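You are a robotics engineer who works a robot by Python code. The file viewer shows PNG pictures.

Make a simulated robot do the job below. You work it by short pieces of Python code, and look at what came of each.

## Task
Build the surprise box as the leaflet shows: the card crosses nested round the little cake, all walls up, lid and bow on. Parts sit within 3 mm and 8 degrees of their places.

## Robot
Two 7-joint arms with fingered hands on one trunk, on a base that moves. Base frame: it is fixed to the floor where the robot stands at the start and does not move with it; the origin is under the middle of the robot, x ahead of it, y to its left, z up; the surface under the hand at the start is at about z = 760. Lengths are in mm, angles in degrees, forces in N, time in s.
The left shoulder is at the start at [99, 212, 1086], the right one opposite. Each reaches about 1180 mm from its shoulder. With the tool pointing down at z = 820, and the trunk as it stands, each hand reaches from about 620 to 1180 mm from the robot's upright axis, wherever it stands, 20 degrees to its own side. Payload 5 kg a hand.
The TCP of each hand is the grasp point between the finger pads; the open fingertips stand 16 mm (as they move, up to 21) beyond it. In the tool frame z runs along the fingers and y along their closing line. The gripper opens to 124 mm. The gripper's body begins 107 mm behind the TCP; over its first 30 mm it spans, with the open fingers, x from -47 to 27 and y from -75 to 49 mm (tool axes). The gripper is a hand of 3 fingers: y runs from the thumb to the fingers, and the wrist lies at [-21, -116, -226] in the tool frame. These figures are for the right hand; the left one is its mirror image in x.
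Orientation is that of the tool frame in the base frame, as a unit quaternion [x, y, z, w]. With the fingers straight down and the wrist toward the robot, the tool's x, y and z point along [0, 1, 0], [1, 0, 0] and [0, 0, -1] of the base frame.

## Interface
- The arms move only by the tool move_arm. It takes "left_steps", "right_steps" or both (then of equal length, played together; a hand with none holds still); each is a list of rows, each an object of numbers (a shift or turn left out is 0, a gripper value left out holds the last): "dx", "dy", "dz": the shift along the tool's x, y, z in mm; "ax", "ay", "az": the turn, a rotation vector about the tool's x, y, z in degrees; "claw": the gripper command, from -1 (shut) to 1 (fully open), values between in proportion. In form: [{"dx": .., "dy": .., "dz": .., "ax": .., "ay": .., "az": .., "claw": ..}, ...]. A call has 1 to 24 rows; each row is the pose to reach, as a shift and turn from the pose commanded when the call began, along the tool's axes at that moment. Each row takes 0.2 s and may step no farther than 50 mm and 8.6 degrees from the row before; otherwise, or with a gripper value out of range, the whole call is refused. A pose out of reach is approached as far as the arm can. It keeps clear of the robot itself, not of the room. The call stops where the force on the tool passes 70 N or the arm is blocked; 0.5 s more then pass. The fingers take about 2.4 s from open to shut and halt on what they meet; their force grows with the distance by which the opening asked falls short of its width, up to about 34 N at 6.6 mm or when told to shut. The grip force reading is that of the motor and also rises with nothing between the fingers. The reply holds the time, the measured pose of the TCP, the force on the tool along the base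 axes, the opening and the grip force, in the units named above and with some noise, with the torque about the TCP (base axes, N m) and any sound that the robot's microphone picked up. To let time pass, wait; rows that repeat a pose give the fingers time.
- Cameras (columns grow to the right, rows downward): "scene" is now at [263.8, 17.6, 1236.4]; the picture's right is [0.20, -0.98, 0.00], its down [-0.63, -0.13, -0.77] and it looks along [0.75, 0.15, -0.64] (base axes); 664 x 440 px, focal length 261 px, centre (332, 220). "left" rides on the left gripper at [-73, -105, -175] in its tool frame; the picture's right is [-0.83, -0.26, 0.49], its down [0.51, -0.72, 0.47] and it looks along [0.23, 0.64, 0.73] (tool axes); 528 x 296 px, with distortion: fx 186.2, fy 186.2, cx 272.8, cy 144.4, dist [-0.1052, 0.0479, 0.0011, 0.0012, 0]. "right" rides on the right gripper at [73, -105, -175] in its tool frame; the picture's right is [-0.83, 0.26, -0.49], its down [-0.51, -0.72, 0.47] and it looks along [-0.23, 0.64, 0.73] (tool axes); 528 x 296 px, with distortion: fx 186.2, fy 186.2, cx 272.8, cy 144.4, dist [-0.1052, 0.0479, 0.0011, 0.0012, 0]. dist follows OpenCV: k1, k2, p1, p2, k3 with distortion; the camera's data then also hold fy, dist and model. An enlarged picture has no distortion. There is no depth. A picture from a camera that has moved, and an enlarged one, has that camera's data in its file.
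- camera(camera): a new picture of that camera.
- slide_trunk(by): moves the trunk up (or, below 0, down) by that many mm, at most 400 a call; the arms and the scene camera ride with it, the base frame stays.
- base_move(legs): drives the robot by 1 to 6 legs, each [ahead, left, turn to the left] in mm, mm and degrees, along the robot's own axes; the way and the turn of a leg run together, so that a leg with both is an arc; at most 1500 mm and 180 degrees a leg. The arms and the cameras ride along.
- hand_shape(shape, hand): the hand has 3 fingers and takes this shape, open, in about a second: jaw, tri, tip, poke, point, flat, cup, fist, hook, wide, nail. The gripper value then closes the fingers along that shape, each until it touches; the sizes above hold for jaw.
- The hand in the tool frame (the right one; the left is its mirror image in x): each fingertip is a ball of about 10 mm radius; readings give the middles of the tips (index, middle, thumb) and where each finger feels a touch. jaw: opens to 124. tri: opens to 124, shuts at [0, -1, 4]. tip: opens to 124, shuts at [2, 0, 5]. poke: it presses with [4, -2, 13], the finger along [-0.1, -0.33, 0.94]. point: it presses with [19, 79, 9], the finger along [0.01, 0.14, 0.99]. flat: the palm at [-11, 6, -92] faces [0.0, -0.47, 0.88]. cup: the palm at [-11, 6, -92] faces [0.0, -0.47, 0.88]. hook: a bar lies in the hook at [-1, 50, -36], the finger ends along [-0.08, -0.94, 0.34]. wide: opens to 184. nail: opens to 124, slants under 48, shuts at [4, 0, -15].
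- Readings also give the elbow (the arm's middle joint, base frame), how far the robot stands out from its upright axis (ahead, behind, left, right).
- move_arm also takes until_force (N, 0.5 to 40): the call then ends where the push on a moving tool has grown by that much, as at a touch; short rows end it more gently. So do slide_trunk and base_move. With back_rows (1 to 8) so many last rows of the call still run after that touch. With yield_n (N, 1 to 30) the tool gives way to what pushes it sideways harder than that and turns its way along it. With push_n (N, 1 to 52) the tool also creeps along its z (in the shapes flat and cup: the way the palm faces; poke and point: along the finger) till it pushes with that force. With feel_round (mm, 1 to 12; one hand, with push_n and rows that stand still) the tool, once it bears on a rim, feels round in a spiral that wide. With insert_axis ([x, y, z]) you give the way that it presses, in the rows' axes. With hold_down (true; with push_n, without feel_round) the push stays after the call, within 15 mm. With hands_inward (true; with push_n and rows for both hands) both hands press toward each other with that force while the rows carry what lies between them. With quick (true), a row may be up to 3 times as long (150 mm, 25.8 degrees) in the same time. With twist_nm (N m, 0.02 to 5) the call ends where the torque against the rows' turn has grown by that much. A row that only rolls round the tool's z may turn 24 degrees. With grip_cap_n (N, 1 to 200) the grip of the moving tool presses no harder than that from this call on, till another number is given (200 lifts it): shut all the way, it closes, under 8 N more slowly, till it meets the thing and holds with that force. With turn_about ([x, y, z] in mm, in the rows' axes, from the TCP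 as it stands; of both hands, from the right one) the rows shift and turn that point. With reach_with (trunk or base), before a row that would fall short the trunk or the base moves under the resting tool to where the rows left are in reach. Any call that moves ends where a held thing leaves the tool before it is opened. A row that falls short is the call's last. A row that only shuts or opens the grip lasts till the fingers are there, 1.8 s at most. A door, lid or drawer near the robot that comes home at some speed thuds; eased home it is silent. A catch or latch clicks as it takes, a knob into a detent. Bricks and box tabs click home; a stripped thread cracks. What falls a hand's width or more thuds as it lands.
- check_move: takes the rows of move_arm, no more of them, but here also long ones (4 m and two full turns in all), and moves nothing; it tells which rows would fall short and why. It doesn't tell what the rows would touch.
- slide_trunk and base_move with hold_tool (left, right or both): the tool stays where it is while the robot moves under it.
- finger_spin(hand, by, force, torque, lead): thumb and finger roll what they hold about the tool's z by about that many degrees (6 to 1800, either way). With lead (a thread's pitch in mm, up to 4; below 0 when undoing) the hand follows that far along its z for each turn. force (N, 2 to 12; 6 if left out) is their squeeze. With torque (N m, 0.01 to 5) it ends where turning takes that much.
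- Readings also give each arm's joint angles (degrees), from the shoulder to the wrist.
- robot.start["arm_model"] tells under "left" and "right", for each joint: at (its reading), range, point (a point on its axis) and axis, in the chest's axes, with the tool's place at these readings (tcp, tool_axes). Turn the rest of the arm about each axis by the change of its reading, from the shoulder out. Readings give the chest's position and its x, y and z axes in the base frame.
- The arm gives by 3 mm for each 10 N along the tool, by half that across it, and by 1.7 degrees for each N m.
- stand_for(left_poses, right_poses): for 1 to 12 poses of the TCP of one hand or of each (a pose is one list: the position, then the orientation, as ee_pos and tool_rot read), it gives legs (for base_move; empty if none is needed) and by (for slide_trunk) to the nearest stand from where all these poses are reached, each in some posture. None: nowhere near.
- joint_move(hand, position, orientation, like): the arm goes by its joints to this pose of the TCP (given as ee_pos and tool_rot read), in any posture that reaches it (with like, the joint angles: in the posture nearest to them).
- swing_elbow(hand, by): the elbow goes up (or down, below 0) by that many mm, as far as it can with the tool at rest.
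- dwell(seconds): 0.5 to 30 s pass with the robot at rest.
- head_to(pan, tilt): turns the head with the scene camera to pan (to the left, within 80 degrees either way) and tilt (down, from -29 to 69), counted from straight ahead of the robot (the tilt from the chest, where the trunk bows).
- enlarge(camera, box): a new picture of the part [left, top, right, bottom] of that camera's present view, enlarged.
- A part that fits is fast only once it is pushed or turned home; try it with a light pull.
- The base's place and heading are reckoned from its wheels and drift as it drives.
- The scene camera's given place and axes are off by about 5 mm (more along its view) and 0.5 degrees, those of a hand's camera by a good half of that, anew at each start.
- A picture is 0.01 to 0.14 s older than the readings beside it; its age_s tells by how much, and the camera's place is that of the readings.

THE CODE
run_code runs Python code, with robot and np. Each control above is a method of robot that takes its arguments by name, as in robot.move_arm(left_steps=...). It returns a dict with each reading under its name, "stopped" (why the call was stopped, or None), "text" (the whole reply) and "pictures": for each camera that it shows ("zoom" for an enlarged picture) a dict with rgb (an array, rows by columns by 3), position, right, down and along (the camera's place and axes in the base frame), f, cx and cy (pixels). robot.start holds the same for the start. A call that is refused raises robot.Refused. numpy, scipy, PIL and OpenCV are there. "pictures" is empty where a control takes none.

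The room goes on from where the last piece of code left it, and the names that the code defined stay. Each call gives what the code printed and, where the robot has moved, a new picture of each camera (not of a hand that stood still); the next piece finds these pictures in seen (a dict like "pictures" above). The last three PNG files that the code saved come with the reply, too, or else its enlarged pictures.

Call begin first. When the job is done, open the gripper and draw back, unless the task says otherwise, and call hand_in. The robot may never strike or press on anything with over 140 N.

Request:
begin()

```text
The code runs in /workdir/runs/start0.
t: 0.0
left_ee_pos: [502.7, 406.9, 1022.6]
left_tool_rot: [0.707, 0.707, 0.0, 0.0]
left_contact_force: [-0.6, -1.1, -0.2]
left_moment: [-0.01, -0.01, 0.0]
left_finger_gap: 124.0
left_grip_force: 0.2
left_shape: jaw
left_fingertips: [[-9.1, 71.3, 4.0], [16.0, 71.1, 5.5], [0.1, -72.0, 1.7]]
left_joint angles: [40.7, 74.5, 32.5, 138.5, 80.7, -99.1, 39.5]
left_elbow: [138.6, 677.8, 982.0]
right_ee_pos: [649.5, -120.8, 1012.3]
right_tool_rot: [0.707, 0.707, 0.0, 0.001]
right_contact_force: [-0.1, 0.6, 0.2]
right_moment: [0.02, -0.05, 0.0]
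right_finger_gap: 123.6
right_grip_force: 0.1
right_shape: jaw
right_fingertips: [[9.1, 70.9, 4.2], [-15.5, 71.6, 4.7], [0.1, -71.5, 2.0]]
right_joint angles: [105.9, 39.2, -43.6, 128.4, 56.9, -115.2, 63.7]
right_elbow: [469.1, -496.2, 974.6]
trunk travel left (down, up): [-275.0, 288.0]
robot x, y, heading: [-0.7, 0.0, 0.1]
stands out: [746.0, 297.0, 769.0, 588.0]
chest position: [82.9, -0.1, 1099.4]
chest axes: [[0.8074, 0.0, -0.59], [0.0, 1.0, 0.0], [0.59, 0.0, 0.8074]]
head pan, tilt: [11.5, 39.9]
at 0 s; pictures: scene, right, left
```

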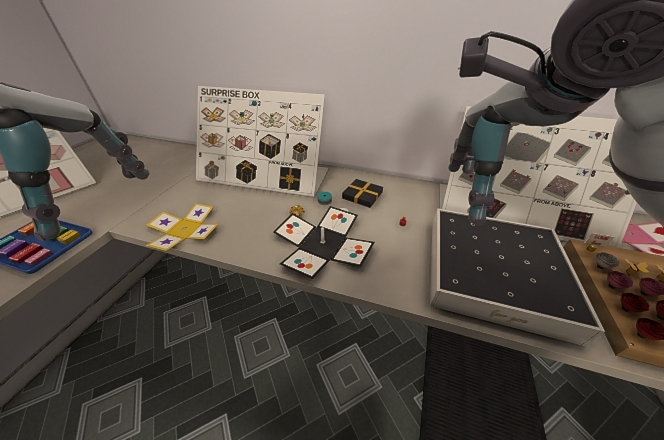

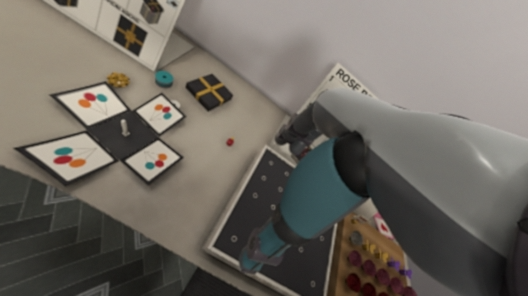

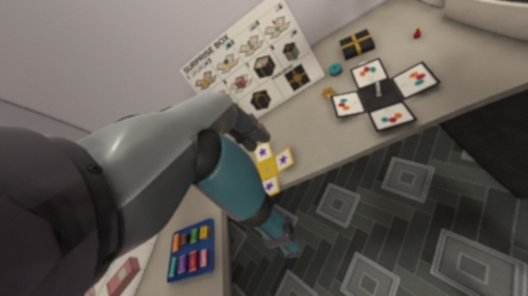

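```python
r=robot.enlarge(camera='scene',box=[190,80,330,200])
from PIL import Image
print(r['text']); z=r['pictures']['zoom']; print(z['rgb'].shape, {k:v for k,v in z.items() if k!='rgb'})
r=robot.enlarge(camera='scene',box=[265,165,420,285])
r=robot.enlarge(camera='scene',box=[135,190,235,260])
print(robot.start.keys())
```

```text
3.67 times; it has an f, cx and cy of its own
(440, 664, 3) {'position': array([ 263.8,   17.6, 1236.4]), 'right': array([ 0.2001, -0.9798,  0.    ]), 'down': array([-0.6291, -0.1285, -0.7667]), 'along': array([ 0.7512,  0.1534, -0.642 ]), 'f': 956.7, 'cx': 596.0, 'cy': 513.3, 'age_s': 0.03}
dict_keys(['stopped', 'text', 't', 'left_ee_pos', 'left_tool_rot', 'left_contact_force', 'left_moment', 'left_finger_gap', 'left_grip_force', 'left_shape', 'left_fingertips', 'left_joint angles', 'left_elbow', 'right_ee_pos', 'right_tool_rot', 'right_contact_force', 'right_moment', 'right_finger_gap', 'right_grip_force', 'right_shape', 'right_fingertips', 'right_joint angles', 'right_elbow', 'trunk travel left (down, up)', 'robot x, y, heading', 'stands out', 'chest position', 'chest axes', 'head pan, tilt', 'pictures', 'arm_model'])
at 0 s; pictures: 002_zoom.png, 003_zoom.png, 004_zoom.png
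```

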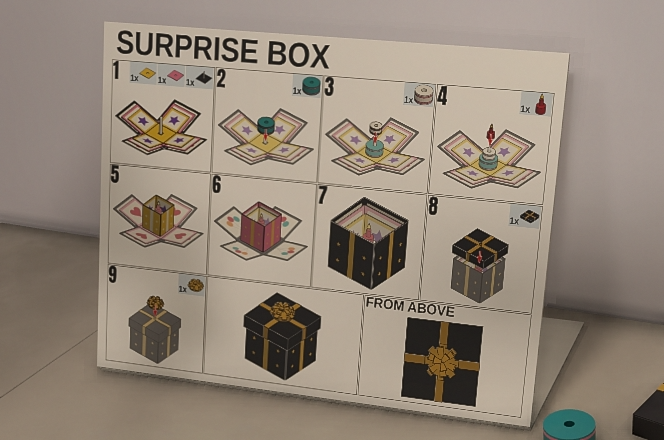

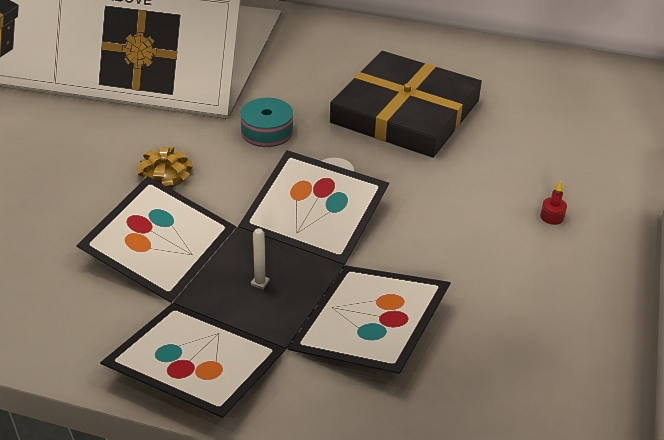

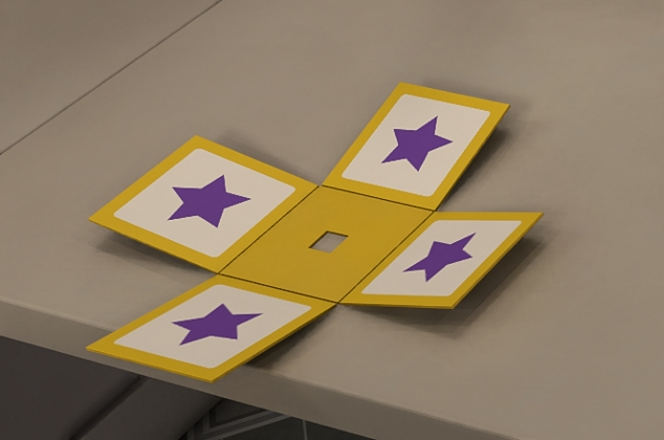

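```python
r=robot.enlarge(camera='scene',box=[196,92,262,136])
r=robot.enlarge(camera='scene',box=[256,96,324,141])
r=robot.enlarge(camera='scene',box=[196,122,280,186])
```

```text
at 0 s; pictures: 005_zoom.png, 006_zoom.png, 007_zoom.png
```

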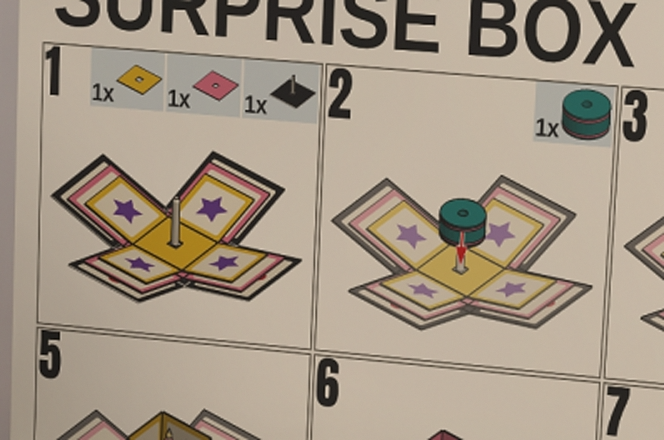

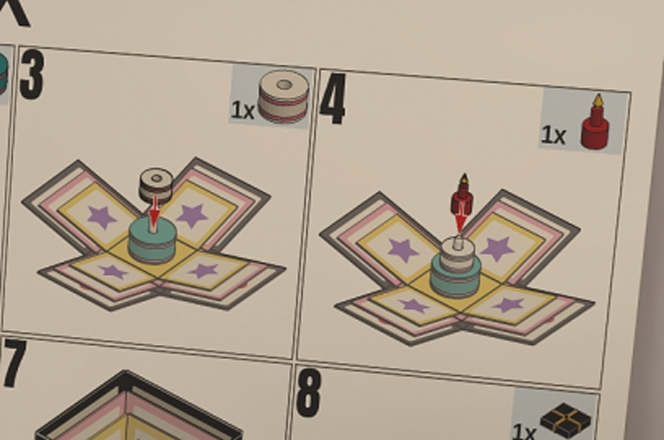

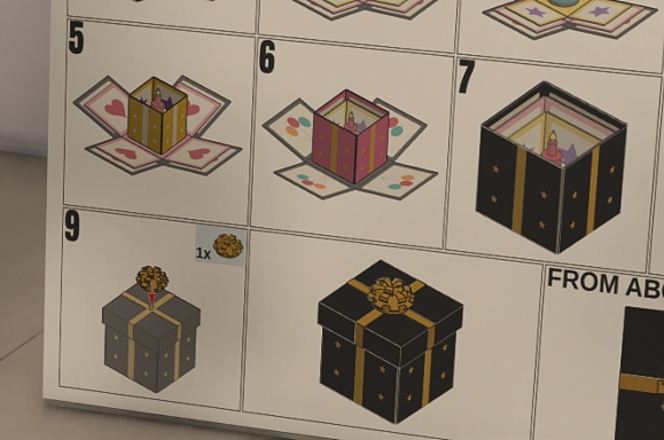

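```python
import numpy as np
from PIL import Image
def save(p,name): Image.fromarray(p['rgb']).save(name)
r=robot.head_to(pan=-35,tilt=35); save(r['pictures']['scene'],'a.png'); print(r['text'])
r=robot.head_to(pan=50,tilt=35); save(r['pictures']['scene'],'b.png')
r=robot.head_to(pan=0,tilt=40)
print(robot.start['arm_model'])
```

```text
Traceback (most recent call last):
  File "code3", line 4, in <module>
    r=robot.head_to(pan=-35,tilt=35); save(r['pictures']['scene'],'a.png'); print(r['text'])
                                           ~~~~~~~~~~~~~^^^^^^^^^
KeyError: 'scene'
at 2 s; pictures: scene
```

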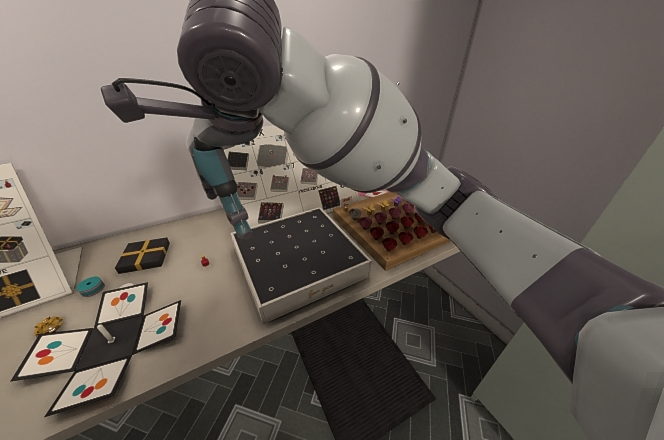

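```python
r=robot.enlarge(camera='scene',box=[320,150,480,260]); save(r['pictures']['zoom'],'a.png')
r=robot.head_to(pan=55,tilt=35); r=robot.camera(camera='scene'); save(r['pictures']['scene'],'b.png')
r=robot.head_to(pan=0,tilt=40)
print(robot.start['arm_model'])
```

```text
{'left': {'at': [40.73, 74.54, 32.49, 138.54, 80.66, -99.12, 39.46], 'range': [[-66.0, 170.0], [-23.0, 147.0], [-147.0, 147.0], [2.0, 144.0], [-164.0, 164.0], [-115.0, 115.0], [-172.0, 172.0]], 'point': [[20.0, 127.9, 0.0], [20.0, 211.7, 0.0], [45.0, 350.1, -29.0], [114.1, 678.0, -62.8], [136.1, 616.1, 67.3], [156.9, 427.6, 300.2], [209.5, 427.6, 284.3]], 'axis': [[0.0, -1.0, 0.0], [0.7578, 0.0, 0.6524], [-0.174, -0.9638, 0.2021], [0.9375, -0.2249, -0.2657], [-0.0693, 0.6274, -0.7756], [-0.1844, -0.7721, -0.6082], [-0.957, 0.0002, 0.29]], 'slides': [False, False, False, False, False, False, False], 'tcp': [383.4, 406.3, 186.4], 'tool_axes': [[0.0001, 1.0, -0.0001], [0.8075, -0.0001, 0.5898], [0.5898, -0.0001, -0.8075]]}, 'right': {'at': [105.87, 39.22, -43.56, 128.45, 56.88, -115.17, 63.7], 'range': [[-66.0, 170.0], [-23.0, 147.0], [-147.0, 147.0], [2.0, 144.0], [-164.0, 164.0], [-115.0, 115.0], [-172.0, 172.0]], 'point': [[20.0, -128.0, 0.0], [20.0, -211.7, 0.0], [126.9, -302.5, 30.4], [384.4, -495.1, 130.6], [369.3, -386.3, 226.5], [282.2, -142.7, 378.9], [334.8, -142.7, 363.0]], 'axis': [[0.0, -1.0, 0.0], [0.2734, 0.0, -0.9619], [0.7452, -0.6324, 0.2118], [-0.6292, -0.5614, 0.5376], [-0.2902, 0.8113, 0.5075], [0.2601, -0.4435, 0.8577], [0.9569, -0.0002, -0.2903]], 'slides': [False, False, False, False, False, False, False], 'tcp': [508.6, -121.4, 265.1], 'tool_axes': [[0.0004, 1.0, 0.0004], [0.8077, -0.0005, 0.5895], [0.5895, 0.0001, -0.8077]]}}
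at 5 s; pictures: scene, a.png, b.png
```

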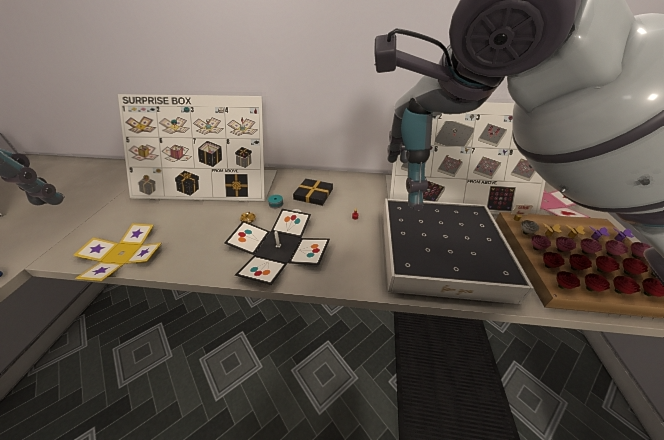

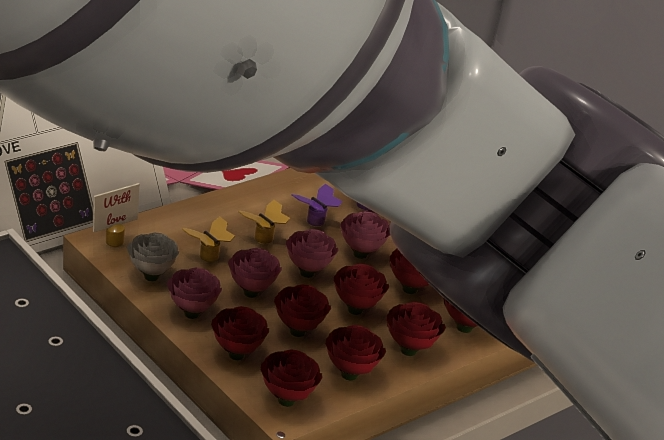

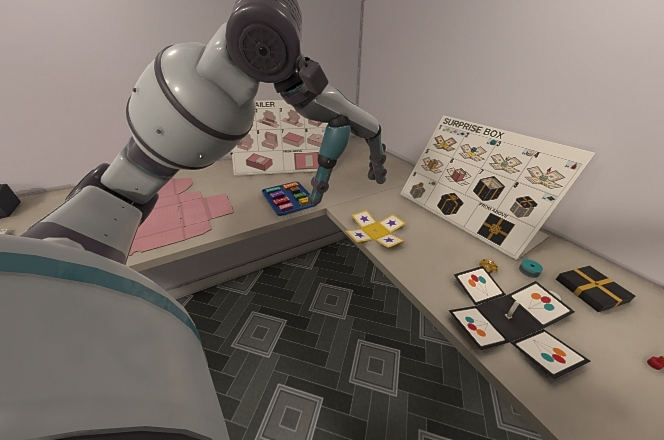

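```python
import cv2, time
from scipy.spatial.transform import Rotation as Rot
np.set_printoptions(precision=1,suppress=True,linewidth=160)
def ray(p,u,v):
    if 'dist' in p and p['dist'] is not None and np.any(p['dist']):
        K=np.array([[p['f'],0,p['cx']],[0,p.get('fy',p['f']),p['cy']],[0,0,1.]])
        x,y=cv2.undistortPointsIter(np.array([[[u,v]]],float),K,np.array(p['dist'],float),None,None,(3,100,1e-9))[0,0]
    else: x,y=(u-p['cx'])/p['f'],(v-p['cy'])/p.get('fy',p['f'])
    d=np.array(p['along'])+x*np.array(p['right'])+y*np.array(p['down'])
    return np.array(p['position'],float),d/np.linalg.norm(d)
def onz(p,u,v,z=760):
    o,d=ray(p,u,v); return o+d*(z-o[2])/d[2]
def proj(p,P):
    q=np.array(P,float)-p['position']; c=np.array([q@p['right'],q@p['down'],q@p['along']])
    x,y=c[0]/c[2],c[1]/c[2]
    if 'dist' in p and p['dist'] is not None:
        k1,k2,p1,p2,k3=p['dist']; r2=x*x+y*y; f=1+k1*r2+k2*r2*r2+k3*r2**3
        x,y=x*f+2*p1*x*y+p2*(r2+2*x*x), y*f+p1*(r2+2*y*y)+2*p2*x*y
    return np.array([p['f']*x+p['cx'],p.get('fy',p['f'])*y+p['cy']])
def tri(obs):
    A=np.zeros((3,3));b=np.zeros(3);R=[]
    for p,u,v in obs:
        o,d=ray(p,u,v);M=np.eye(3)-np.outer(d,d);A+=M;b+=M@o;R.append((M,o))
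    X=np.linalg.solve(A,b); return X,[round(float(np.linalg.norm(M@(X-o))),1) for M,o in R]
s=seen['scene']; print({k:v for k,v in s.items() if k!='rgb'})
for n,(u,v) in dict(black=(277,247),yellow=(121,254),bow=(247,219),teal=(276,205),lid=(313,196),candle=(355,218),pink=(570,208),edge1=(200,290),edge2=(400,305),edge3=(600,326),wall=(350,173),wall2=(80,157),corner=(30,272),leafL=(130,199),leafR=(263,200),boxFL=(388,291),boxFR=(524,303),trayFL=(548,308),trayBL=(500,222),boxBL=(388,215)).items(): print(n,onz(s,u,v))
print({k:v for k,v in robot.start['pictures']['right'].items() if k!='rgb'})
```

```text
{'position': array([ 265.5,    0.3, 1236.2]), 'right': array([ 0., -1.,  0.]), 'down': array([-0.6, -0. , -0.8]), 'along': array([ 0.8,  0. , -0.6]), 'f': 260.9, 'cx': 332.0, 'cy': 220.0, 'age_s': 0.046}
black [726.1 140.5 760. ]
yellow [701.3 519.8 760. ]
bow [836.4 244.1 760. ]
teal [903.2 172.6 760. ]
lid [951.3  62.7 760. ]
candle [841.6 -64.1 760. ]
pink [ 890.4 -712.7  760. ]
edge1 [597.7 285.1 760. ]
edge2 [ 562.6 -138.   760. ]
edge3 [ 518.6 -511.7  760. ]
wall [1096.8  -62.6  760. ]
wall2 [1220.2 1006.7  760. ]
corner [645.3 694.  760. ]
leafL [933.4 636.1 760. ]
leafR [929.1 217.5 760. ]
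boxFL [ 596.2 -118.9  760. ]
boxFR [ 567.9 -394.1  760. ]
trayFL [ 556.6 -436.3  760. ]
trayBL [ 825.  -470.7  760. ]
boxBL [ 855.6 -160.8  760. ]
{'position': array([ 545.6,  -49.2, 1186.1]), 'right': array([ 0.3, -0.8,  0.5]), 'down': array([-0.7, -0.5, -0.5]), 'along': array([ 0.6, -0.2, -0.7]), 'f': 186.2, 'cx': 272.8, 'cy': 144.4, 'fy': 186.2, 'dist': array([-0.1,  0. ,  0. ,  0. ,  0. ]), 'model': 'radial', 'age_s': 0.014}
at 5 s; pictures: none, as the robot has not moved
```

```python
LAST={'r':robot.start}
def upd(r):
    if 'right_ee_pos' in r: LAST['r']=r
    return r
def pose(h):
    r=LAST['r']; return np.array(r[h+'_ee_pos'],float),Rot.from_quat(r[h+'_tool_rot']).as_matrix()
R0=np.array([[0,1,0],[1,0,0],[0,0,-1.]]).T
def Rz(a): return Rot.from_euler('z',a,degrees=True).as_matrix()
def Rv(axis,a): axis=np.array(axis,float); return Rot.from_rotvec(axis/np.linalg.norm(axis)*np.radians(a)).as_matrix()
def row(p0,Ra,p,R,claw=None):
    d=Ra.T@(np.array(p,float)-p0); a=np.degrees(Rot.from_matrix(Ra.T@R).as_rotvec())
    o=dict(dx=float(d[0]),dy=float(d[1]),dz=float(d[2]),ax=float(a[0]),ay=float(a[1]),az=float(a[2]))
    if claw is not None: o['claw']=float(claw)
    return o
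def interp(p0,Ra,p1,Rb,step=35,astep=7):
    p0=np.array(p0,float);p1=np.array(p1,float)
    rv=Rot.from_matrix(Ra.T@Rb).as_rotvec()
    n=int(max(1,np.ceil(np.linalg.norm(p1-p0)/step),np.ceil(np.degrees(np.linalg.norm(rv))/astep)))
    return [(p0+(p1-p0)*i/n,Ra@Rot.from_rotvec(rv*i/n).as_matrix()) for i in range(1,n+1)]
def brief(r,h):
    R=Rot.from_quat(r[h+'_tool_rot']).as_matrix()
    print(h,'t',r['t'],'pos',np.array(r[h+'_ee_pos']),'z',np.round(R[:,2],3).tolist(),'y',np.round(R[:,1],3).tolist(),'F',r[h+'_contact_force'],'gap',r[h+'_finger_gap'],'grip',r[h+'_grip_force'],'stop:',r['stopped'])
    for l in r['text'].split('\n'):
        if any(w in l.lower() for w in ['sound','heard','short','touch','click']): print('   >',l)
CMD={}
def path(h,pts,claw=None,step=35,astep=7,quiet=False,base=None,**kw):
    p,R=base if base is not None else pose(h)
    L=[];pp,RR=p,R
    for q,Q in pts:
        if Q is None: Q=RR
        L+=interp(pp,RR,q,Q,step,astep); pp,RR=np.array(q,float),Q
    r=None
    while L:
        c,L=L[:24],L[24:]
        r=upd(robot.move_arm(**{h+'_steps':[row(p,R,a,b,claw) for a,b in c]},**kw))
        p,R=c[-1]; CMD[h]=(p,R)
        if r['stopped']: CMD[h]=pose(h); break
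    if not quiet: brief(r,h)
    return r
def go(h,p,R=None,**kw): return path(h,[(p,R)],**kw)
def chk(h,pts):
    p,R=pose(h); r=robot.check_move(**{h+'_steps':[row(p,R,a,b) for a,b in pts]}); print(r['text']); return r
upd(robot.dwell(seconds=0.5))
print(LAST['r']['text'])
chk('right',[([650,-600,1040],Rz(-20)@R0)])
```

```text
t: 5.7
left_ee_pos: [502.7, 406.9, 1022.6]
left_tool_rot: [0.707, 0.707, 0.0, 0.0]
left_contact_force: [0.0, -0.3, 0.1]
left_mean force: [-0.48, 0.18, 0.39]
left_moment: [-0.02, 0.02, 0.02]
left_finger_gap: 124.0
left_grip_force: 0.0
left_shape: jaw
left_fingertips: [[-9.1, 71.3, 4.0], [16.0, 71.1, 5.5], [0.1, -72.0, 1.7]]
left_joint angles: [40.7, 74.5, 32.5, 138.5, 80.7, -99.1, 39.5]
left_elbow: [138.6, 677.8, 982.0]
right_ee_pos: [649.5, -120.8, 1012.3]
right_tool_rot: [0.707, 0.707, 0.0, 0.001]
right_contact_force: [-0.2, 0.4, -0.4]
right_mean force: [-0.14, -0.55, 0.17]
right_moment: [-0.02, 0.01, 0.0]
right_finger_gap: 123.6
right_grip_force: 0.0
right_shape: jaw
right_fingertips: [[9.1, 70.9, 4.2], [-15.5, 71.6, 4.7], [0.1, -71.5, 2.0]]
right_joint angles: [105.9, 39.2, -43.6, 128.4, 56.9, -115.2, 63.7]
right_elbow: [469.1, -496.2, 974.6]
trunk travel left (down, up): [-275.0, 288.0]
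robot x, y, heading: [-0.7, 0.0, 0.1]
stands out: [746.0, 297.0, 769.0, 588.0]
chest position: [82.9, -0.1, 1099.4]
chest axes: [[0.8074, 0.0, -0.59], [0.0, 1.0, 0.0], [0.59, 0.0, 0.8074]]
head pan, tilt: [0.1, 40.0]
every row is in reach
right fingertips at the last pose, as now bent (base frame): [[720.0, -616.0, 1035.0], [712.0, -640.0, 1034.0], [582.0, -576.0, 1037.0]]
at 6 s; pictures: scene
```

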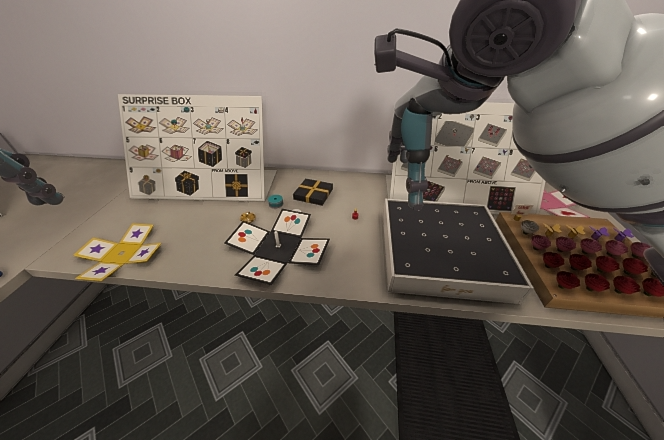

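```python
r=upd(robot.head_to(pan=-75,tilt=45)); pa=robot.camera(camera='scene')['pictures']['scene']; save(pa,'a.png')
r=upd(robot.head_to(pan=78,tilt=50)); pb=robot.camera(camera='scene')['pictures']['scene']; save(pb,'b.png')
r=upd(robot.head_to(pan=-30,tilt=35))
```

```text
at 13 s; pictures: scene, a.png, b.png
```

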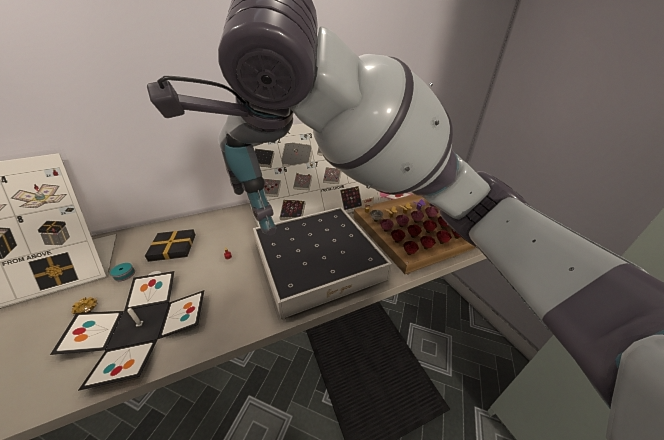

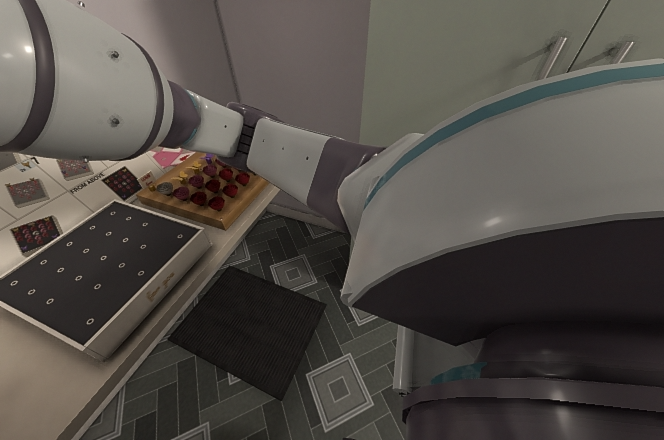

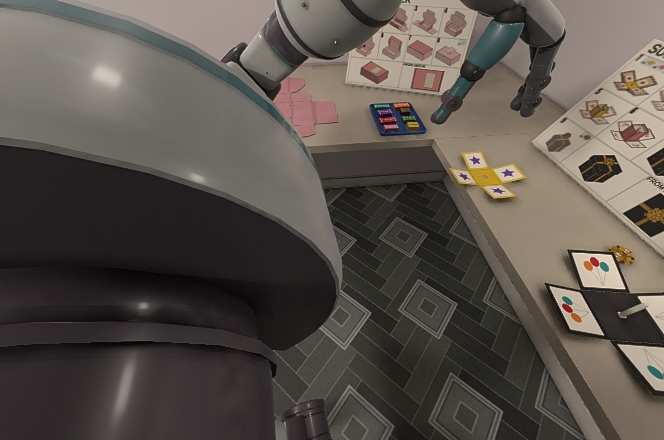

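```python
s=seen['scene']
print('cab',onz(s,488,412,0),onz(s,488,412,100),'wall',onz(s,525,362,0),onz(s,445,282,0),'table end',onz(s,485,255),onz(pa,280,190))
print(onz(pa,362,140,1000),onz(pa,367,50,1200))
for uv in [(362,140),(367,30)]: print(ray(pa,*uv))
print(tri([(s,625,262),(pa,364,100)]))
print('handle',ray(pa,560,45))
```

```text
cab [ 302.8 -803.     0. ] [ 299.1 -742.1  100. ] wall [  339.3 -1136.6     0. ] [  861.7 -1206.3     0. ] table end [ 503.2 -668.2  760. ] [ 496.7 -612.7  760. ]
[ 259.4 -511.3 1000. ] [ 219.7 -216.8 1200. ]
(array([ 199.5,  -80.9, 1228.8]), array([ 0.1, -0.9, -0.5]))
(array([ 199.5,  -80.9, 1228.8]), array([ 0.2, -1. , -0.2]))
(array([ 246.5, -258.4, 1147.9]), [24.8, 24.8])
handle (array([ 199.5,  -80.9, 1228.8]), array([-0.4, -0.9, -0.2]))
at 13 s; pictures: none, as the robot has not moved
```

```python
r=go('right',[670,-350,1040],Rz(-10)@R0); print(r['right_elbow'],r['stands out'])
if r['right_elbow'][1]>-640:
    r=go('right',[690,-560,1040],Rz(-20)@R0); print(r['right_elbow'],r['stands out'], r['right_joint angles'])
```

```text
right t 14.5 pos [ 671.7 -351.4 1040.4] z [0.0, 0.003, -1.0] y [0.985, -0.17, -0.0] F [0.6, 0.3, 1.0] gap 123.7 grip 0.0 stop: None
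[293.6, -649.9, 1062.2] [765.0, 298.0, 769.0, 741.0]
at 14 s; pictures: scene, right
```

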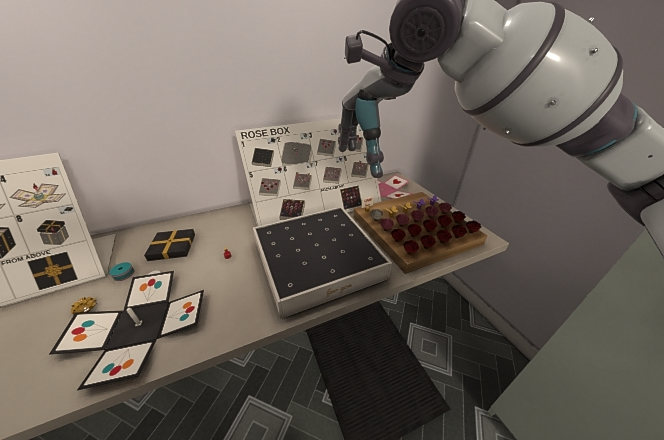

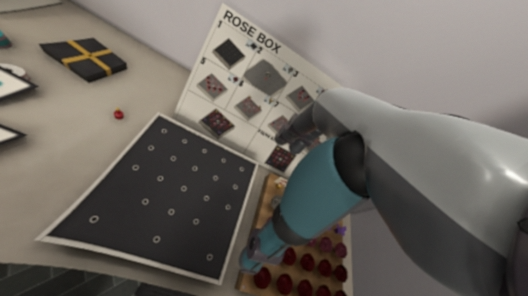

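```python
r=robot.enlarge(camera='scene',box=[345,150,455,230]); zp=r['pictures']['zoom']
r=robot.enlarge(camera='scene',box=[450,270,664,440])
r=robot.enlarge(camera='scene',box=[40,220,250,400])
```

```text
at 14 s; pictures: 026_zoom.png, 027_zoom.png, 028_zoom.png
```

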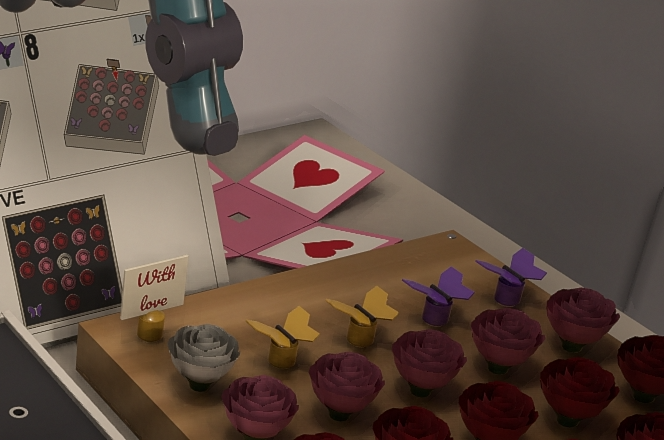

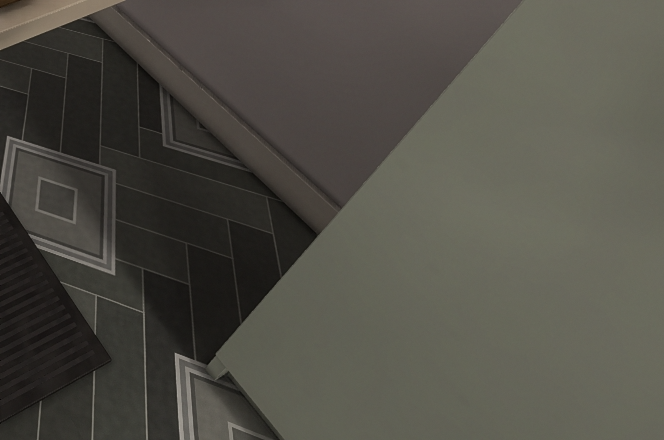

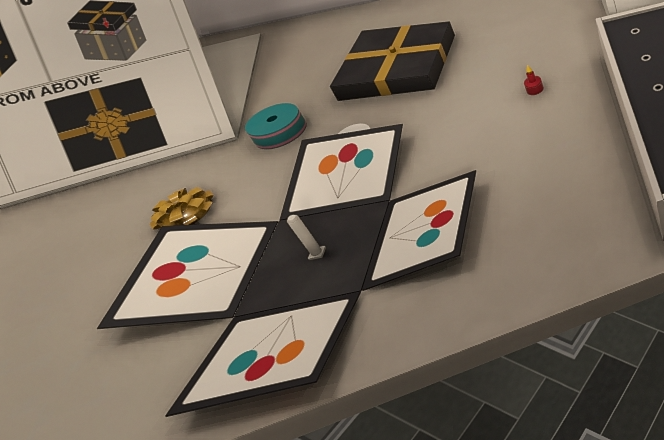

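```python
for n,uv in dict(hole=(238,216),c1=(238,183),c2=(313,220),c3=(241,254)).items(): print(n,onz(zp,*uv,761))
print('leaflet corner',onz(zp,230,286,760),onz(zp,230,286,790))
print('table corner',onz(zp,325,119))
r=go('right',[650,-200,1040],R0)
upd(robot.head_to(pan=15,tilt=45))
s=robot.camera(camera='scene')['pictures']['scene']
def zoom(cam,P,w=110,name=None,pic=None):
    p=pic if pic is not None else robot.camera(camera=cam)['pictures'][cam]
    u,v=proj(p,P); H,W=p['rgb'].shape[:2]; h=w*H/W
    l=min(max(u-w/2,0),W-w); t=min(max(v-h/2,0),H-h)
    z=robot.enlarge(camera=cam,box=[int(round(l)),int(round(t)),int(round(l+w)),int(round(t+h))])['pictures']['zoom']
    if name: save(z,name)
    return z
z1=zoom('scene',[726,140,770],130,'a.png')
z2=zoom('scene',[726,140,780],50,'b.png')
z3=zoom('scene',[701,520,770],110,'c.png')
```

```text
hole [ 931.4 -663.2  761. ]
c1 [ 971.  -695.5  761. ]
c2 [ 900.5 -704.7  761. ]
c3 [ 888.4 -630.8  761. ]
leaflet corner [ 860.6 -599.1  760. ] [ 823.  -564.7  790. ]
table corner [1025.  -827.7  760. ]
right t 16.0 pos [ 653.1 -198.8 1040.8] z [-0.003, 0.0, -1.0] y [1.0, -0.008, -0.003] F [0.2, -0.5, -0.3] gap 123.7 grip 0.0 stop: None
at 18 s; pictures: scene, right, a.png, b.png, c.png
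```

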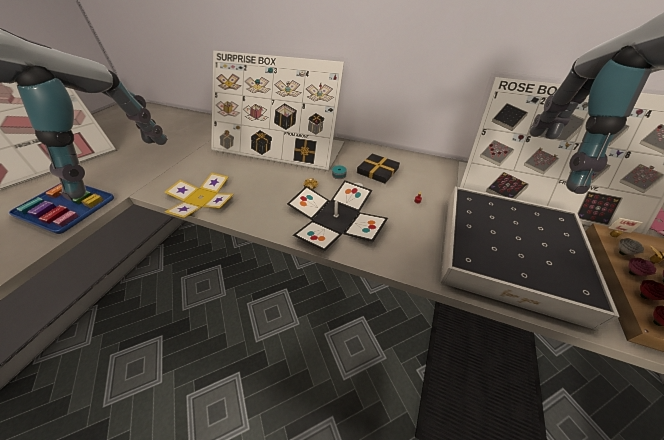

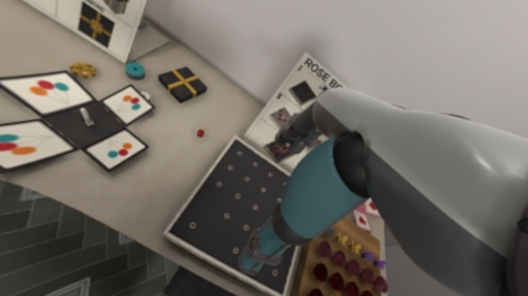

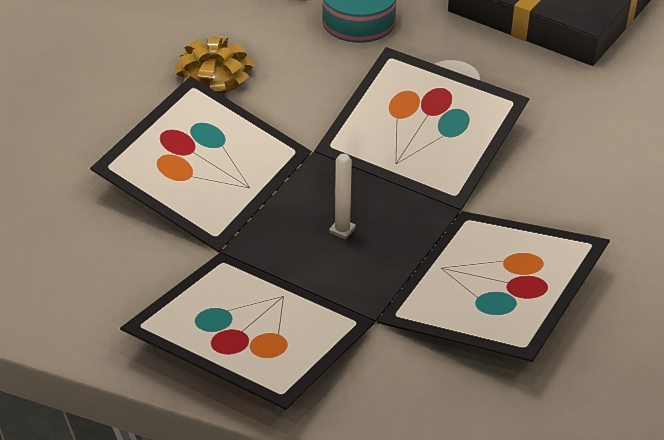

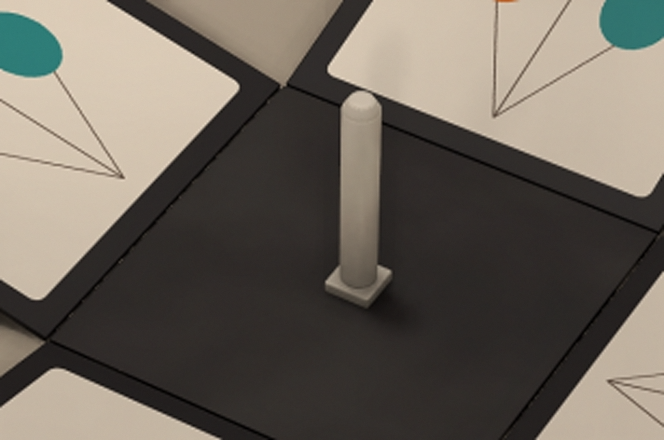

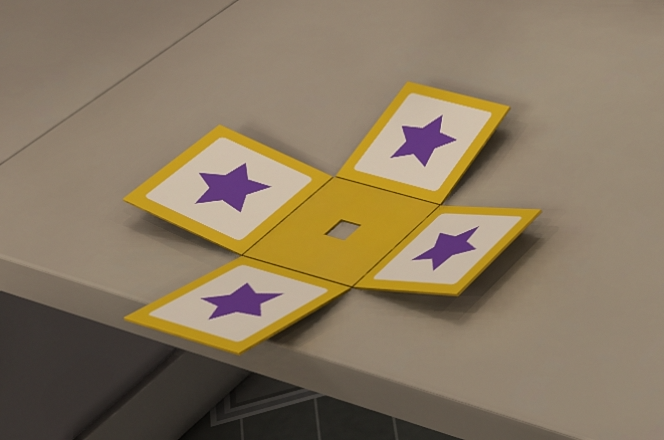

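```python
from scipy.optimize import least_squares
def crosspts(c,yaw,a,L,ang,w=None,R=None):
    # walls 0:+x(far) 1:+y(left) 2:-x(near) 3:-y(right); b0=(+,-) b1=(+,+) b2=(-,+) b3=(-,-); wKa / wKb : outer corners next to bK / bK+1
    w=a if w is None else w
    M=Rz(yaw) if R is None else R; P={}
    for k in range(4):
        Q=M@Rz(90*k); t=np.radians(ang[k])
        P['b%d'%k]=c+Q@np.array([a/2,-a/2,0])
        P['w%da'%k]=c+Q@np.array([a/2+L*np.cos(t),-w/2,L*np.sin(t)])
        P['w%db'%k]=c+Q@np.array([a/2+L*np.cos(t),w/2,L*np.sin(t)])
    P['c']=np.array(c,float)
    return P
def fitcross(obs,x0,z=761):
    def f(x):
        P=crosspts(np.array([x[0],x[1],z]),x[2],x[3],x[4],x[5:9],x[9])
        return np.concatenate([proj(p,P[k])-uv for p,d in obs for k,uv in d.items()])
    s=least_squares(f,x0); print('fit',np.round(s.x,1),'rms',np.sqrt(np.mean(s.fun**2)).round(2)); return s.x
ob=dict(b1=(313,151),b0=(461,210),b3=(377,321),b2=(219,251),w0b=(387,47),w0a=(529,98),w3b=(610,240),w3a=(533,360),w2b=(285,408),w2a=(121,328),w1b=(90,168),w1a=(191,77))
xb=fitcross([(z1,ob)],[726,140,-15,80,80,25,25,25,25,80])
oy=dict(b1=(334,176),b0=(441,205),b3=(352,288),b2=(243,255),w0b=(408,82),w0a=(510,106),w3b=(542,209),w3a=(458,296),w2b=(239,353),w2a=(124,320),w1b=(124,201),w1a=(220,125))
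xy=fitcross([(z3,oy)],[701,520,0,65,70,25,25,25,25,65])
for uv in [(325,287),(366,305),(392,273)]: print(onz(z2,*uv,763))
for uv in [(338,219),(361,225),(346,240),(324,235)]: print(onz(z3,*uv,761))
def hgt(p,uv,xy):
    o,d=ray(p,*uv); t=((np.array(xy[:2])-o[:2])@d[:2])/(d[:2]@d[:2]); return o+t*d
print(hgt(z2,(361,97),xb), 40/z2['f']*np.linalg.norm(z2['position']-[726,140,790]))
```

```text
fit [728.4 136.3 -16.2  89.4  80.8  13.9  13.6  13.4  13.4  88. ] rms 0.4
fit [704.6 519.   -5.3  61.5  62.8  14.   13.4  13.3  13.2  60.8] rms 0.68
[724.2 142.1 763. ]
[721.4 133.  763. ]
[731.6 130.3 763. ]
[710.9 526.1 761. ]
[709.8 513.2 761. ]
[698.6 513.4 761. ]
[699.1 525.4 761. ]
[728.4 136.4 810.6] 7.733023692583128
at 18 s; pictures: none, as the robot has not moved
```

```python
upd(robot.head_to(pan=0,tilt=69))
s=robot.camera(camera='scene')['pictures']['scene']
print(LAST['r']['right_elbow'],LAST['r']['stands out'])
q=lambda R: Rot.from_matrix(R).as_quat().tolist()
for yaw in (0,-80,8,-45,100):
    print(yaw,robot.stand_for(right_poses=[[940,-750,785]+q(Rz(yaw)@R0),[940,-790,900]+q(Rz(yaw)@R0)])['text'])
```

```text
[398.8, -585.4, 1056.8] [750.0, 297.0, 769.0, 674.0]
0 legs: [[150.0, -150.0, 0.0]]
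by: 0.0
-80 legs: [[150.0, -150.0, 0.0]]
by: 0.0
8 legs: [[150.0, -150.0, 0.0]]
by: 0.0
-45 legs: [[150.0, -75.0, 0.0]]
by: 0.0
100 legs: [[300.0, -225.0, 0.0]]
by: 0.0
at 19 s; pictures: scene
```

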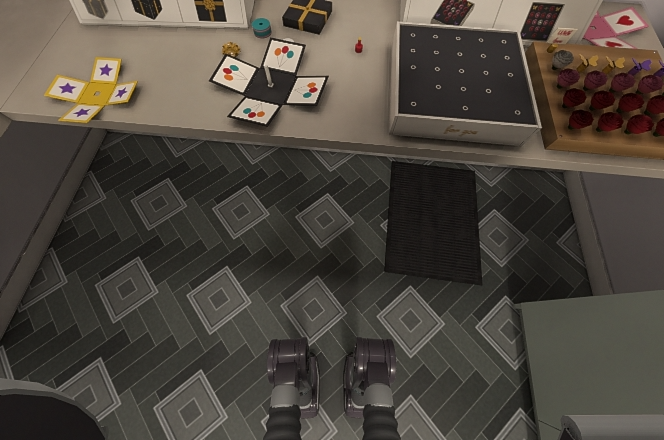

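```python
upd(robot.head_to(pan=25,tilt=42))
def cl(g): return g/62-1
RL=Rz(-5.3)@R0
chk('left',[([715,345,900],RL),([715,345,780],RL)])
r=path('left',[([700,345,960],RL),([715,345,810],RL)],claw=cl(75))
print(r['left_fingertips'],r['left_elbow'],r['left_joint angles'])
r=go('left',[715,345,768],RL,step=3,until_force=2)
def tips(h,r=None):
    r=r or LAST['r']; p=np.array(r[h+'_ee_pos']);R=Rot.from_quat(r[h+'_tool_rot']).as_matrix()
    return np.array([p+R@np.array(t) for t in r[h+'_fingertips']])
print(r['text']); print(tips('left'))
```

```text
every row is in reach
left fingertips at the last pose, as now bent (base frame): [[784.0, 329.0, 776.0], [787.0, 354.0, 775.0], [643.0, 351.0, 778.0]]
left t 23.1 pos [715.3 343.4 809.9] z [0.003, -0.0, -1.0] y [0.996, -0.089, 0.003] F [-0.2, 0.0, 0.2] gap 75.3 grip 0.1 stop: None
[[-8.4, 47.0, 4.9], [15.6, 46.3, 5.6], [0.2, -47.5, 4.3]] [295.2, 619.6, 1240.6] [-8.2, 119.5, 26.0, 118.9, 60.2, -37.5, 65.3]
left t 26.3 pos [714.7 345.8 776.1] z [0.0, 0.003, -1.0] y [0.995, -0.096, -0.0] F [0.3, 0.6, 0.2] gap 75.4 grip 0.1 stop: stopped in row 13 (left hand): the force on the tool changed by as much as was asked; the commanded pose now lies on the row's line, as far along as the tool got
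t: 26.3
left_ee_pos: [714.7, 345.8, 776.1]
left_tool_rot: [0.74, 0.672, 0.001, -0.001]
left_contact_force: [0.3, 0.6, 0.2]
left_moment: [0.05, 0.0, 0.0]
left_finger_gap: 75.4
left_grip_force: 0.1
left_shape: jaw
left_fingertips: [[-8.4, 47.0, 4.9], [14.4, 47.1, 5.0], [0.2, -47.5, 4.3]]
left_joint angles: [-12.6, 119.4, 26.7, 118.1, 55.4, -36.0, 68.2]
left_elbow: [306.4, 621.9, 1224.0]
right_ee_pos: [653.4, -199.5, 1041.0]
right_tool_rot: [0.71, 0.704, -0.001, -0.001]
right_contact_force: [-0.4, 0.2, 0.4]
right_moment: [-0.02, -0.02, 0.0]
right_finger_gap: 123.7
right_grip_force: 0.1
right_shape: jaw
right_fingertips: [[9.1, 70.9, 4.2], [-15.5, 71.6, 4.7], [0.1, -71.5, 2.0]]
right_joint angles: [116.0, 54.3, -51.6, 127.1, 67.9, -103.2, 61.6]
right_elbow: [402.2, -582.3, 1055.6]
left joints allow a turn about the tool's z of: [20.0, -130.0]
trunk travel left (down, up): [-275.0, 288.0]
robot x, y, heading: [-0.7, 0.0, 0.1]
stands out: [804.0, 297.0, 717.0, 674.0]
chest position: [81.5, -0.3, 1099.8]
chest axes: [[0.8076, 0.0, -0.5897], [0.0, 1.0, 0.0], [0.5897, 0.0, 0.8076]]
head pan, tilt: [25.1, 42.0]
stopped in row 13 (left hand): the force on the tool changed by as much as was asked; the commanded pose now lies on the row's line, as far along as the tool got
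[[760.7 332.9 771.2]
 [763.  355.6 771.1]
 [667.4 350.6 771.8]]
at 26 s; pictures: scene, left
```

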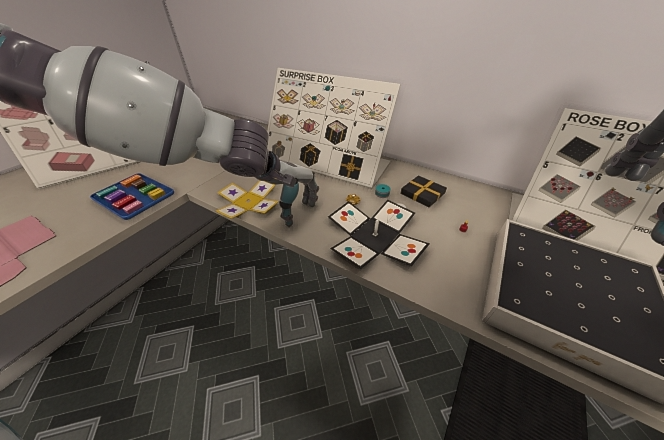

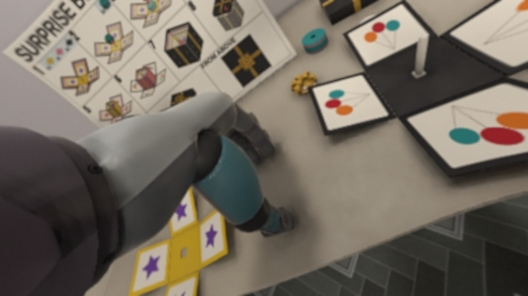

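```python
from PIL import ImageDraw
def mark(p,pts,name,col=(255,0,0),lines=None):
    im=Image.fromarray(p['rgb']); d=ImageDraw.Draw(im)
    for P in pts:
        u,v=proj(p,P); d.line([u-4,v,u+4,v],fill=col); d.line([u,v-4,u,v+4],fill=col)
    for L in (lines or []):
        d.line([tuple(proj(p,P)) for P in L],fill=(0,255,0))
    im.save(name)
T=tips('left')
za=zoom('scene',[715,345,800],90); mark(za,T,'a.png')
zb=zoom('left',[715,345,775],170); mark(zb,T,'b.png')
zc=zoom('left',[728,136,775],180); mark(zc,list(crosspts(np.array([xb[0],xb[1],761]),xb[2],xb[3],xb[4],xb[5:9],xb[9]).values()),'c.png')
```

```text
at 26 s; pictures: a.png, b.png, c.png
```

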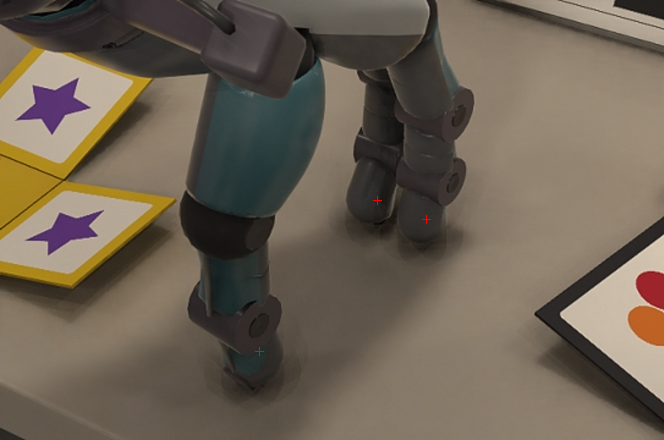

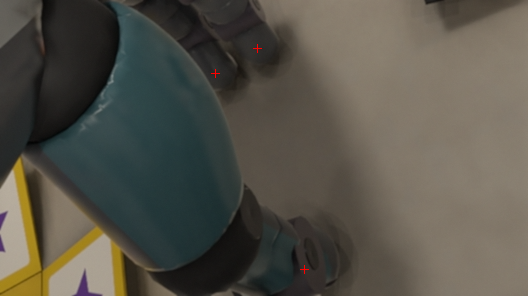

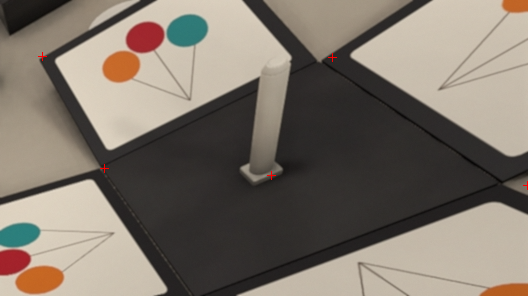

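```python
def blobs(p,col):
    hsv=cv2.cvtColor(p['rgb'],cv2.COLOR_RGB2HSV).astype(int); H,S,V=hsv[...,0],hsv[...,1],hsv[...,2]
    m={'red':((H>=168)|(H<=2))&(S>130)&(V>60),'teal':(H>=78)&(H<=100)&(S>80)&(V>60),'orange':(H>=6)&(H<=17)&(S>150)&(V>90),'purple':(H>=125)&(H<=150)&(S>85)&(V>45)}[col]
    n,lab,st,ce=cv2.connectedComponentsWithStats(m.astype(np.uint8))
    out=[];Hh,W=m.shape
    for i in range(1,n):
        x,y,w,h,a=st[i]
        if a<25 or x<=1 or y<=1 or x+w>=W-1 or y+h>=Hh-1: continue
        out.append((ce[i],a))
    return out
def onplane(p,uv,P0,n):
    o,d=ray(p,*uv); return o+d*((P0-o)@n)/(d@n)
LM=[]
for z,x,cols in((z1,xb,['red','teal','orange']),(z3,xy,['purple'])):
    P=crosspts(np.array([x[0],x[1],761]),x[2],x[3],x[4],x[5:9],x[9])
    for k in range(4):
        A,B,C=P['b%d'%k],P['w%da'%k],P['w%db'%k]; D=P['b%d'%((k+1)%4)]; n=np.cross(B-A,C-A); n/=np.linalg.norm(n)
        poly=np.array([proj(z,q_) for q_ in (A,B,C,D)],np.float32)
        for c in cols:
            for ce,a in blobs(z,c):
                if cv2.pointPolygonTest(poly,tuple(map(float,ce)),False)>0 and a>100:
                    X=onplane(z,ce,A,n); o,d=ray(z,*ce); dist=(X-o)@z['along']
                    area=a*(dist/z['f'])**2*(d@z['along'])/abs(d@n)
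                    LM.append(dict(X=X,col=c,n=n,area=area)); print(k,c,X,round(area))
OBS=[]
def observe(cam,tag,targets=([728,136,770],[704,519,770])):
    p=robot.camera(camera=cam)['pictures'][cam]; H,W=p['rgb'].shape[:2]; cnt=0
    for Pt in targets:
        if (np.array(Pt)-p['position'])@p['along']<50: continue
        uv=np.array([proj(p,l['X']) for l in LM if np.linalg.norm(l['X']-Pt)<150])
        lo=np.maximum(uv.min(0)-18,0);hi=np.minimum(uv.max(0)+18,[W,H])
        if (hi-lo).min()<25: continue
        z=robot.enlarge(camera=cam,box=[int(lo[0]),int(lo[1]),int(hi[0]),int(hi[1])])['pictures']['zoom']
        B={c:blobs(z,c) for c in('red','teal','orange','purple')}
        for i,l in enumerate(LM):
            if np.linalg.norm(l['X']-Pt)>150: continue
            e=proj(z,l['X']); dist=(l['X']-z['position'])@z['along']; d=l['X']-z['position']; d/=np.linalg.norm(d)
            ea=l['area']*(z['f']/dist)**2*abs(d@l['n'])/(d@z['along'])
            for ce,a in B[l['col']]:
                if np.linalg.norm(ce-e)*dist/z['f']<14 and 0.8<a/ea<1.25:
                    OBS.append((cam,tag,{k:v for k,v in z.items() if k!='rgb'},i,ce));cnt+=1
    print(cam,tag,cnt,'blobs')
observe('left',0); observe('scene',0)
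r=go('left',[700,345,900],RL)
observe('left',1)
```

```text
0 red [825.3 108.7 774.8] 240
0 teal [812.6  96.6 772.7] 237
0 orange [821.1 125.6 772.7] 241
1 red [757.  233.5 774.7] 243
1 teal [768.9 220.9 772.6] 236
1 orange [739.9 229.2 772.5] 243
2 red [631.9 164.6 774.3] 242
2 teal [644.5 176.7 772.2] 233
2 orange [636.1 147.7 772.2] 241
3 red [700.7  39.8 774.3] 243
3 teal [688.5  52.5 772.2] 234
3 orange [717.6  44.1 772.1] 241
0 purple [766.  513.9 768.7] 399
1 purple [710.9 581.  768.6] 406
2 purple [644.1 525.8 768.2] 387
3 purple [699.5 459.  767.9] 383
left 0 13 blobs
scene 0 16 blobs
left t 27.6 pos [699.2 344.6 899.9] z [0.0, 0.003, -1.0] y [0.995, -0.096, -0.0] F [-0.3, -0.4, -0.4] gap 75.4 grip 0.1 stop: None
left 1 11 blobs
at 28 s; pictures: scene, left, 063_zoom.png, 066_zoom.png, 067_zoom.png
```

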